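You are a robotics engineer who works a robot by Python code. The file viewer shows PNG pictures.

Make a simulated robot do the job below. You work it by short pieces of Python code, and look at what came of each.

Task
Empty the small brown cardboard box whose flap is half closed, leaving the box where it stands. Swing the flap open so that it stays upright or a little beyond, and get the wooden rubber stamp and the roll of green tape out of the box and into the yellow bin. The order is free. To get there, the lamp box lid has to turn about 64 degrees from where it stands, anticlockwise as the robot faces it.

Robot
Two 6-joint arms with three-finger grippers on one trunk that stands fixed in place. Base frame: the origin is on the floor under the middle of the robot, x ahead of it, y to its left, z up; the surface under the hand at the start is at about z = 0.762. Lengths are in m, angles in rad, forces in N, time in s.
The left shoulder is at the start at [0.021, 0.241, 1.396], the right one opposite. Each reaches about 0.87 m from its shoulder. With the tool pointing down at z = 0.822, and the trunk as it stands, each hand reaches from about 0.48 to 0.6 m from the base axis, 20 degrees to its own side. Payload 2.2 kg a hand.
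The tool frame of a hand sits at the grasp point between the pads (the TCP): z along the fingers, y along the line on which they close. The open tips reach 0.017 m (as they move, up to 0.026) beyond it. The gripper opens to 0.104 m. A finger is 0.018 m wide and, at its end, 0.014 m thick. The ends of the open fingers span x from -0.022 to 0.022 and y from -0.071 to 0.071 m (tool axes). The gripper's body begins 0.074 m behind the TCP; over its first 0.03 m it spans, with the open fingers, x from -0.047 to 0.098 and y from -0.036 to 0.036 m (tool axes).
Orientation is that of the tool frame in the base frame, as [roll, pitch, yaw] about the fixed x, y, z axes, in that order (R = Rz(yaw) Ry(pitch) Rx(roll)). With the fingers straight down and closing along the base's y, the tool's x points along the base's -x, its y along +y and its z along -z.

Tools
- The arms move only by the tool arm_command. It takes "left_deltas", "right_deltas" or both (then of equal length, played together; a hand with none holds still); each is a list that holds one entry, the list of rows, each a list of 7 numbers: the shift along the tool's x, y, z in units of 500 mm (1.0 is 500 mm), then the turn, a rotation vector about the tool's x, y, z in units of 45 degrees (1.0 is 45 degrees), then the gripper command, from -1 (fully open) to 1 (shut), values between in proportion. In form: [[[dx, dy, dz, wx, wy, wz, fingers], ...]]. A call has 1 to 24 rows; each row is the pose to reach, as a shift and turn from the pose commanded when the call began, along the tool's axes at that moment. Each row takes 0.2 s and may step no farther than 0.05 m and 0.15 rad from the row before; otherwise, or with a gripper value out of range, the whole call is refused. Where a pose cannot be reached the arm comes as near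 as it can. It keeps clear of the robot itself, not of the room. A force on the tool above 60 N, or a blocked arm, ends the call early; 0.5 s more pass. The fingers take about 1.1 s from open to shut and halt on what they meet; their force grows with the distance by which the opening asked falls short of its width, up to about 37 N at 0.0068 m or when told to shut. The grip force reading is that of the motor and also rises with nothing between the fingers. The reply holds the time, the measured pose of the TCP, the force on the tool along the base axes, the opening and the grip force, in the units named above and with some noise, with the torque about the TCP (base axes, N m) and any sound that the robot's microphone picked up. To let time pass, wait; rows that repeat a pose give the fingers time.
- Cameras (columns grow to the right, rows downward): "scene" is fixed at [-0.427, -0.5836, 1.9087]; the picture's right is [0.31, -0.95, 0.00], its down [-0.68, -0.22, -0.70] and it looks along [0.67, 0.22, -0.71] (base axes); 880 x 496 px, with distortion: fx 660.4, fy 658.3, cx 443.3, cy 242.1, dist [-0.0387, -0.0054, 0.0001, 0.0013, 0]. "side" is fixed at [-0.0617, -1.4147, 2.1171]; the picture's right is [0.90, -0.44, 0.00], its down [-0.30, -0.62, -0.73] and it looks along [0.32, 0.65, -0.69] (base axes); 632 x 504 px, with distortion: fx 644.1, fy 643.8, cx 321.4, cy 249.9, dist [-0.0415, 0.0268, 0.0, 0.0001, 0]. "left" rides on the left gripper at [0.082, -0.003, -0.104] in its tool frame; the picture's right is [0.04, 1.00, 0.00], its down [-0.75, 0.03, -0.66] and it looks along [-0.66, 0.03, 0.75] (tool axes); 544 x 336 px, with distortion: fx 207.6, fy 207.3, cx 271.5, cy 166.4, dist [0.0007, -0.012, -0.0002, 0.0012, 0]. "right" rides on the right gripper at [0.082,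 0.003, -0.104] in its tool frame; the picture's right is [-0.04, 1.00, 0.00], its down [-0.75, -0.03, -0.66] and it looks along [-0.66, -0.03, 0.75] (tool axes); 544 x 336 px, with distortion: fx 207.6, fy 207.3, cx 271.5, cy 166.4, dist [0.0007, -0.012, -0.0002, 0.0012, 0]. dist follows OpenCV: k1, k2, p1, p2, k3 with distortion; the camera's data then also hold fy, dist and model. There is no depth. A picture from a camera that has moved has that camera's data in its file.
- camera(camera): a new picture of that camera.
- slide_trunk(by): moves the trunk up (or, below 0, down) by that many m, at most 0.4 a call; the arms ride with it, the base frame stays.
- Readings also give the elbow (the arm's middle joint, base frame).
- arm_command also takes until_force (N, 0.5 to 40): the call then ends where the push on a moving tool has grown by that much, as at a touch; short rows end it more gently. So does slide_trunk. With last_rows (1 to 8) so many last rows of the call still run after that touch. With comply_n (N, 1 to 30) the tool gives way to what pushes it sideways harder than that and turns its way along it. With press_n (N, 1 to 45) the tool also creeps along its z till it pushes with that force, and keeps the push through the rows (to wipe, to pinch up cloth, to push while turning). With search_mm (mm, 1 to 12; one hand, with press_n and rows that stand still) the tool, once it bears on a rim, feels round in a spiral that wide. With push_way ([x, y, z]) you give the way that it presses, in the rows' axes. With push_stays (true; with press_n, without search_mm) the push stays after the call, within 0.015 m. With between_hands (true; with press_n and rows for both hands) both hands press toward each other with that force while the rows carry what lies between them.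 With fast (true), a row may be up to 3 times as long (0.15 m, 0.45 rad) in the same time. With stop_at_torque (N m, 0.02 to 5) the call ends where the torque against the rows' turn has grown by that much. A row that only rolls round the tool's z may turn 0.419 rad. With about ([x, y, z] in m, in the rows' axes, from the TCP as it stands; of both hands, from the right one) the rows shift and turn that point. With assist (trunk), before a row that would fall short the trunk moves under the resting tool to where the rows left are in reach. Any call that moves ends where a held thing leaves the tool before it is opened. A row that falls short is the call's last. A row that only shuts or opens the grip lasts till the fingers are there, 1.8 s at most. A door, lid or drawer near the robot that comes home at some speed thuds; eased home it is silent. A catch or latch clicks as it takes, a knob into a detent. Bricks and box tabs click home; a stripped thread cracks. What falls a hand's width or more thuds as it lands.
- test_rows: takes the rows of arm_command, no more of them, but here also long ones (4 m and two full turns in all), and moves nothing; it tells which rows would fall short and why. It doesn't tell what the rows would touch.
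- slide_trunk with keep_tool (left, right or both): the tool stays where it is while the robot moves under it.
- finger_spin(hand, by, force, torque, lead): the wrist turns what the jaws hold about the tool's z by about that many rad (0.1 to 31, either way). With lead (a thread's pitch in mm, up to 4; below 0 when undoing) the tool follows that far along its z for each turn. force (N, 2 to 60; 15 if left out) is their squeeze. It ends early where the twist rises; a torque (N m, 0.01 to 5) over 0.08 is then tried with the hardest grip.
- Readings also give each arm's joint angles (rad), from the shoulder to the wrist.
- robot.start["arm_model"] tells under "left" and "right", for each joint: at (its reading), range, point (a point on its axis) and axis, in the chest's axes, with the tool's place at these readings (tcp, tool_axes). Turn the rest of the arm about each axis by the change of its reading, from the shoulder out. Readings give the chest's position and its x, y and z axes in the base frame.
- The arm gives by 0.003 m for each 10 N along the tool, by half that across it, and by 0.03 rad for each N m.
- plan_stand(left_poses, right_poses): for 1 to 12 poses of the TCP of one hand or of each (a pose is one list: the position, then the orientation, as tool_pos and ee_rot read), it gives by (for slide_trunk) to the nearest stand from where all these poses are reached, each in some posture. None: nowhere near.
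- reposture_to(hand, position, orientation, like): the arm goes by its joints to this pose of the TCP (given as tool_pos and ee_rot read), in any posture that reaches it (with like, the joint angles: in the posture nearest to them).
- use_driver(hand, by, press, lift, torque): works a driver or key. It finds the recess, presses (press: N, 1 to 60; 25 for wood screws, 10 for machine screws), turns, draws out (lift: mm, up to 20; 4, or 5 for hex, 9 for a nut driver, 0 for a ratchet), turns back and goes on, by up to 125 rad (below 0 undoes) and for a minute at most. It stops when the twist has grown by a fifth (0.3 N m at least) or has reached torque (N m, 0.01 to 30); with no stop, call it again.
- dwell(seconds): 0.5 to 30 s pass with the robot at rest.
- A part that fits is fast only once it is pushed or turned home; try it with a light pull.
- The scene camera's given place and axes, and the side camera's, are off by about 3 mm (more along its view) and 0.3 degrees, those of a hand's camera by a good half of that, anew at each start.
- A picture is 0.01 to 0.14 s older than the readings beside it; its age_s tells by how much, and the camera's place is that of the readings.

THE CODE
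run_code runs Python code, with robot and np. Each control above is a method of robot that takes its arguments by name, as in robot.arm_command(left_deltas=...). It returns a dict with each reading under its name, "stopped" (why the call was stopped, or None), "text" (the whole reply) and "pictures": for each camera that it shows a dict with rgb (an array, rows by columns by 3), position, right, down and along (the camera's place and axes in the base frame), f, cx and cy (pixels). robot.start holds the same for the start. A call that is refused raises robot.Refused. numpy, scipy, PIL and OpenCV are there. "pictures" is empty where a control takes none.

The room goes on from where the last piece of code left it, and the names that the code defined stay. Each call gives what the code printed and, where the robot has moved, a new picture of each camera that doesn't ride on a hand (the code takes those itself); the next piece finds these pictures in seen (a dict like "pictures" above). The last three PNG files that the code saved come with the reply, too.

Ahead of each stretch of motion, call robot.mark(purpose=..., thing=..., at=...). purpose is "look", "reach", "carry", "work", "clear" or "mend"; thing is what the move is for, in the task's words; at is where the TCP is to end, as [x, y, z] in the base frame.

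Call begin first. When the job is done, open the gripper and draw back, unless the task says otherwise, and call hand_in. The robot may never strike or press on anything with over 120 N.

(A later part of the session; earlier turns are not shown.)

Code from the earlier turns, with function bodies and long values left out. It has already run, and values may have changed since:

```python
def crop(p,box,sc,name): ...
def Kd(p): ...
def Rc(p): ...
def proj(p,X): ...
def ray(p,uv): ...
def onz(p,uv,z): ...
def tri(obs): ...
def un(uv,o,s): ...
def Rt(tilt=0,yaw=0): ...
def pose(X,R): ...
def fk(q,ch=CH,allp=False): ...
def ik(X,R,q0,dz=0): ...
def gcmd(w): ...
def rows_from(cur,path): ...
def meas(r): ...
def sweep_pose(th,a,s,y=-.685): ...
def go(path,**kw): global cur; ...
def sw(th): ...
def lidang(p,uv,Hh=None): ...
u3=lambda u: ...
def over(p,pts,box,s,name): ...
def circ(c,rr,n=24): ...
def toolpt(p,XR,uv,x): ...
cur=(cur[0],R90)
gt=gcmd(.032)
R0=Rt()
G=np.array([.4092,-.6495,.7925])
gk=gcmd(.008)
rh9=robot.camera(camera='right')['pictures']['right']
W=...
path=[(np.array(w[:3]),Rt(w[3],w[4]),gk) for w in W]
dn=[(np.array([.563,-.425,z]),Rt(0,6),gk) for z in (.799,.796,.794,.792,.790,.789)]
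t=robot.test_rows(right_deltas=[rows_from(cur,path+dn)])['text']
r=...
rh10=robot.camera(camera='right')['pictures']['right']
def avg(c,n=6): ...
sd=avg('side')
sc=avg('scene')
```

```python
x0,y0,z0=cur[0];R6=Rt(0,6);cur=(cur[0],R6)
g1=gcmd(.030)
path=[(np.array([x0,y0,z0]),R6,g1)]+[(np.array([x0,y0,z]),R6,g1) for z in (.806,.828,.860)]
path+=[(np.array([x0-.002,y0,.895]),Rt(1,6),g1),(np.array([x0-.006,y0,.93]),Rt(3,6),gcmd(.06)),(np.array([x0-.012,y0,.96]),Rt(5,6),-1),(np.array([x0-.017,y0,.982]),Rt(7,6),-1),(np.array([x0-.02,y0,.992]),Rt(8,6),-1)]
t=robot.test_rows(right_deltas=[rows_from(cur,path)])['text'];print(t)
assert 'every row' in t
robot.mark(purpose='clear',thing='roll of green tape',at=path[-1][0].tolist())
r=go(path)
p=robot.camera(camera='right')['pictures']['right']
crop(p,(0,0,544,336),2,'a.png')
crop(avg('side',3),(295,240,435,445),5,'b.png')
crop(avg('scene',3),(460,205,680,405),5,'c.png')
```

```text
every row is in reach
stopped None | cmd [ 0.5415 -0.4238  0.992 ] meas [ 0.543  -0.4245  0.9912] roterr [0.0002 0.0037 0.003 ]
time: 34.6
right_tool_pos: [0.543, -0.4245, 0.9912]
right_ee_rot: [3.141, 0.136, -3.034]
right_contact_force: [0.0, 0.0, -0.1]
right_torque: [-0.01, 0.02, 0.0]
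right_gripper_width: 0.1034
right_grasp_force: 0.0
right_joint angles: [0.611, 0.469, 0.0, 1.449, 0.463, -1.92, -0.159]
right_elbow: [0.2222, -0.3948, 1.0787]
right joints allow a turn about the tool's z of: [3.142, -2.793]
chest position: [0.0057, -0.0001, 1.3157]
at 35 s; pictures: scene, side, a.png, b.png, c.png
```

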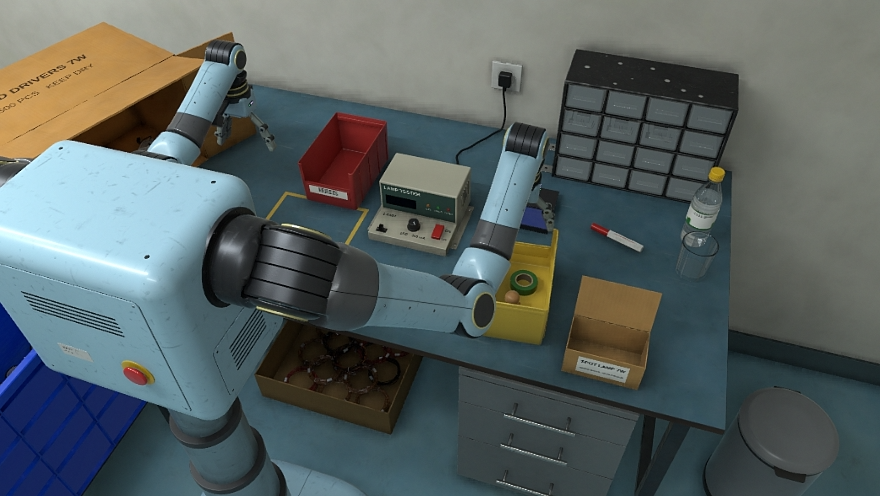

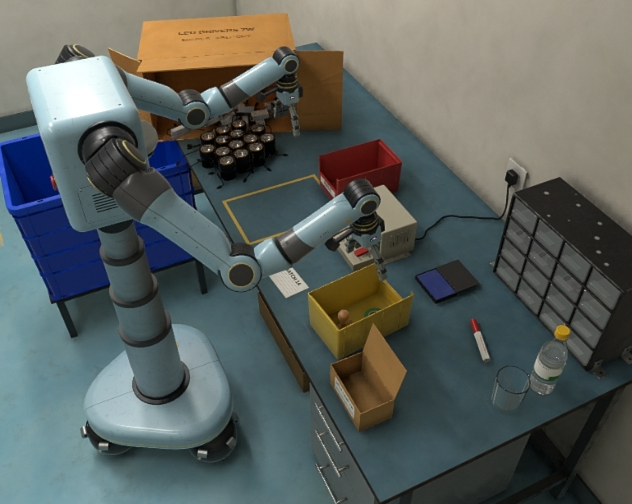

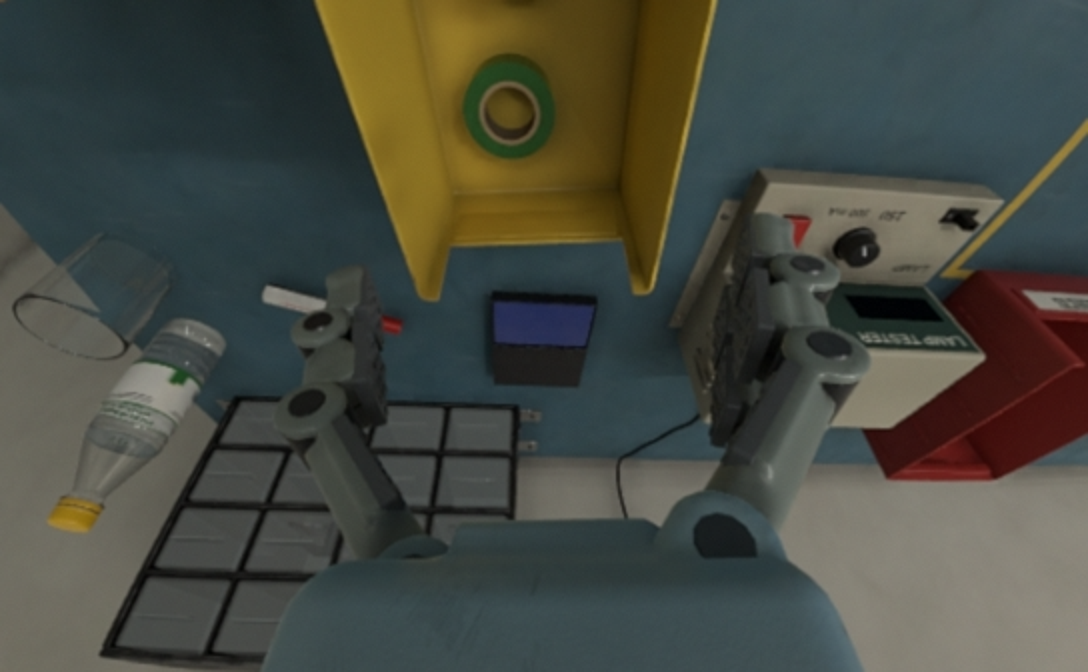

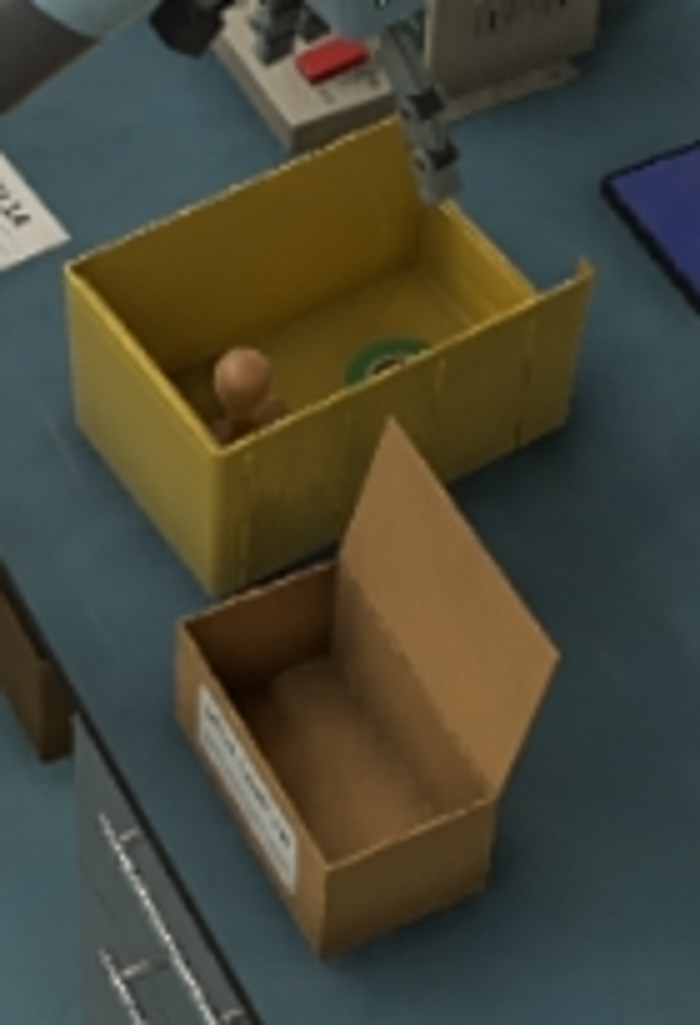

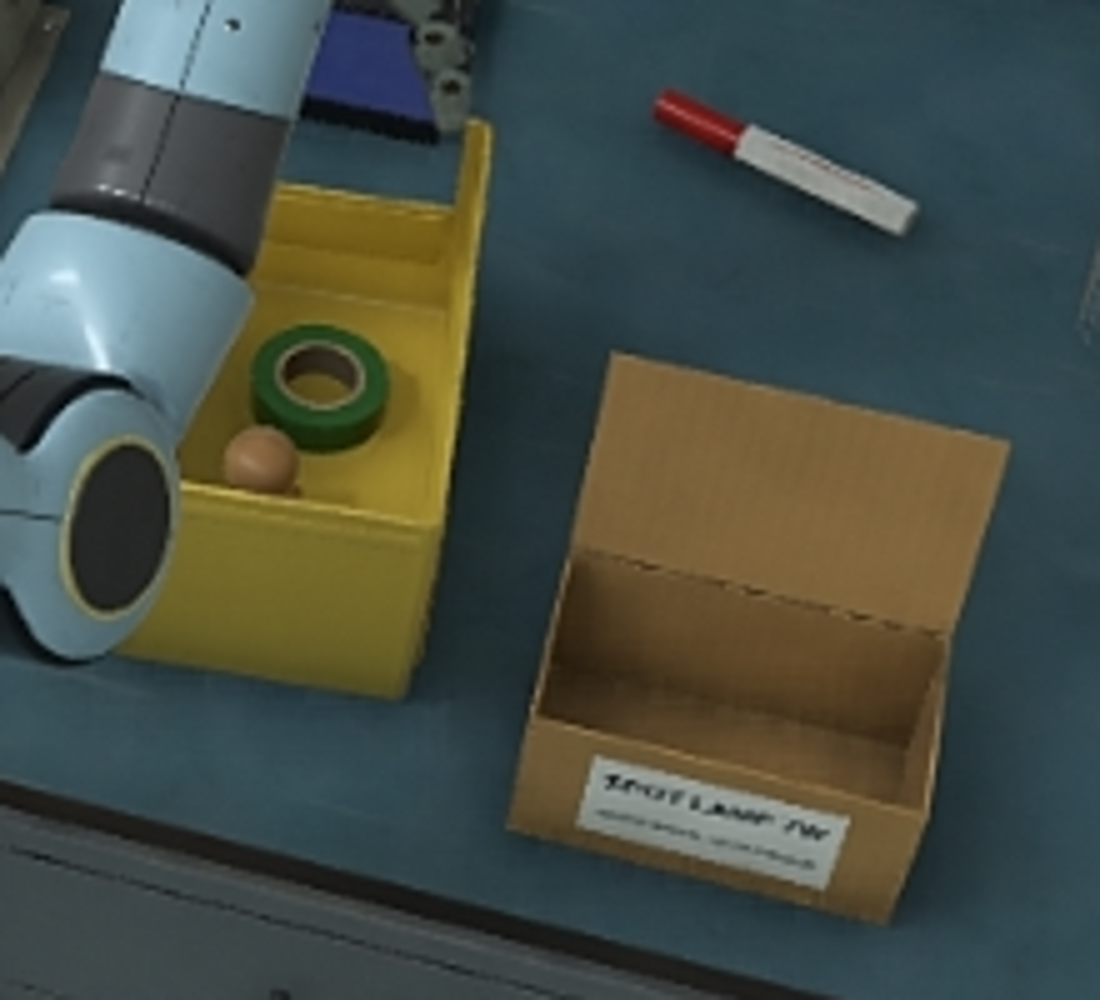

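Request:
hand_in()

```text
Handed in.
```

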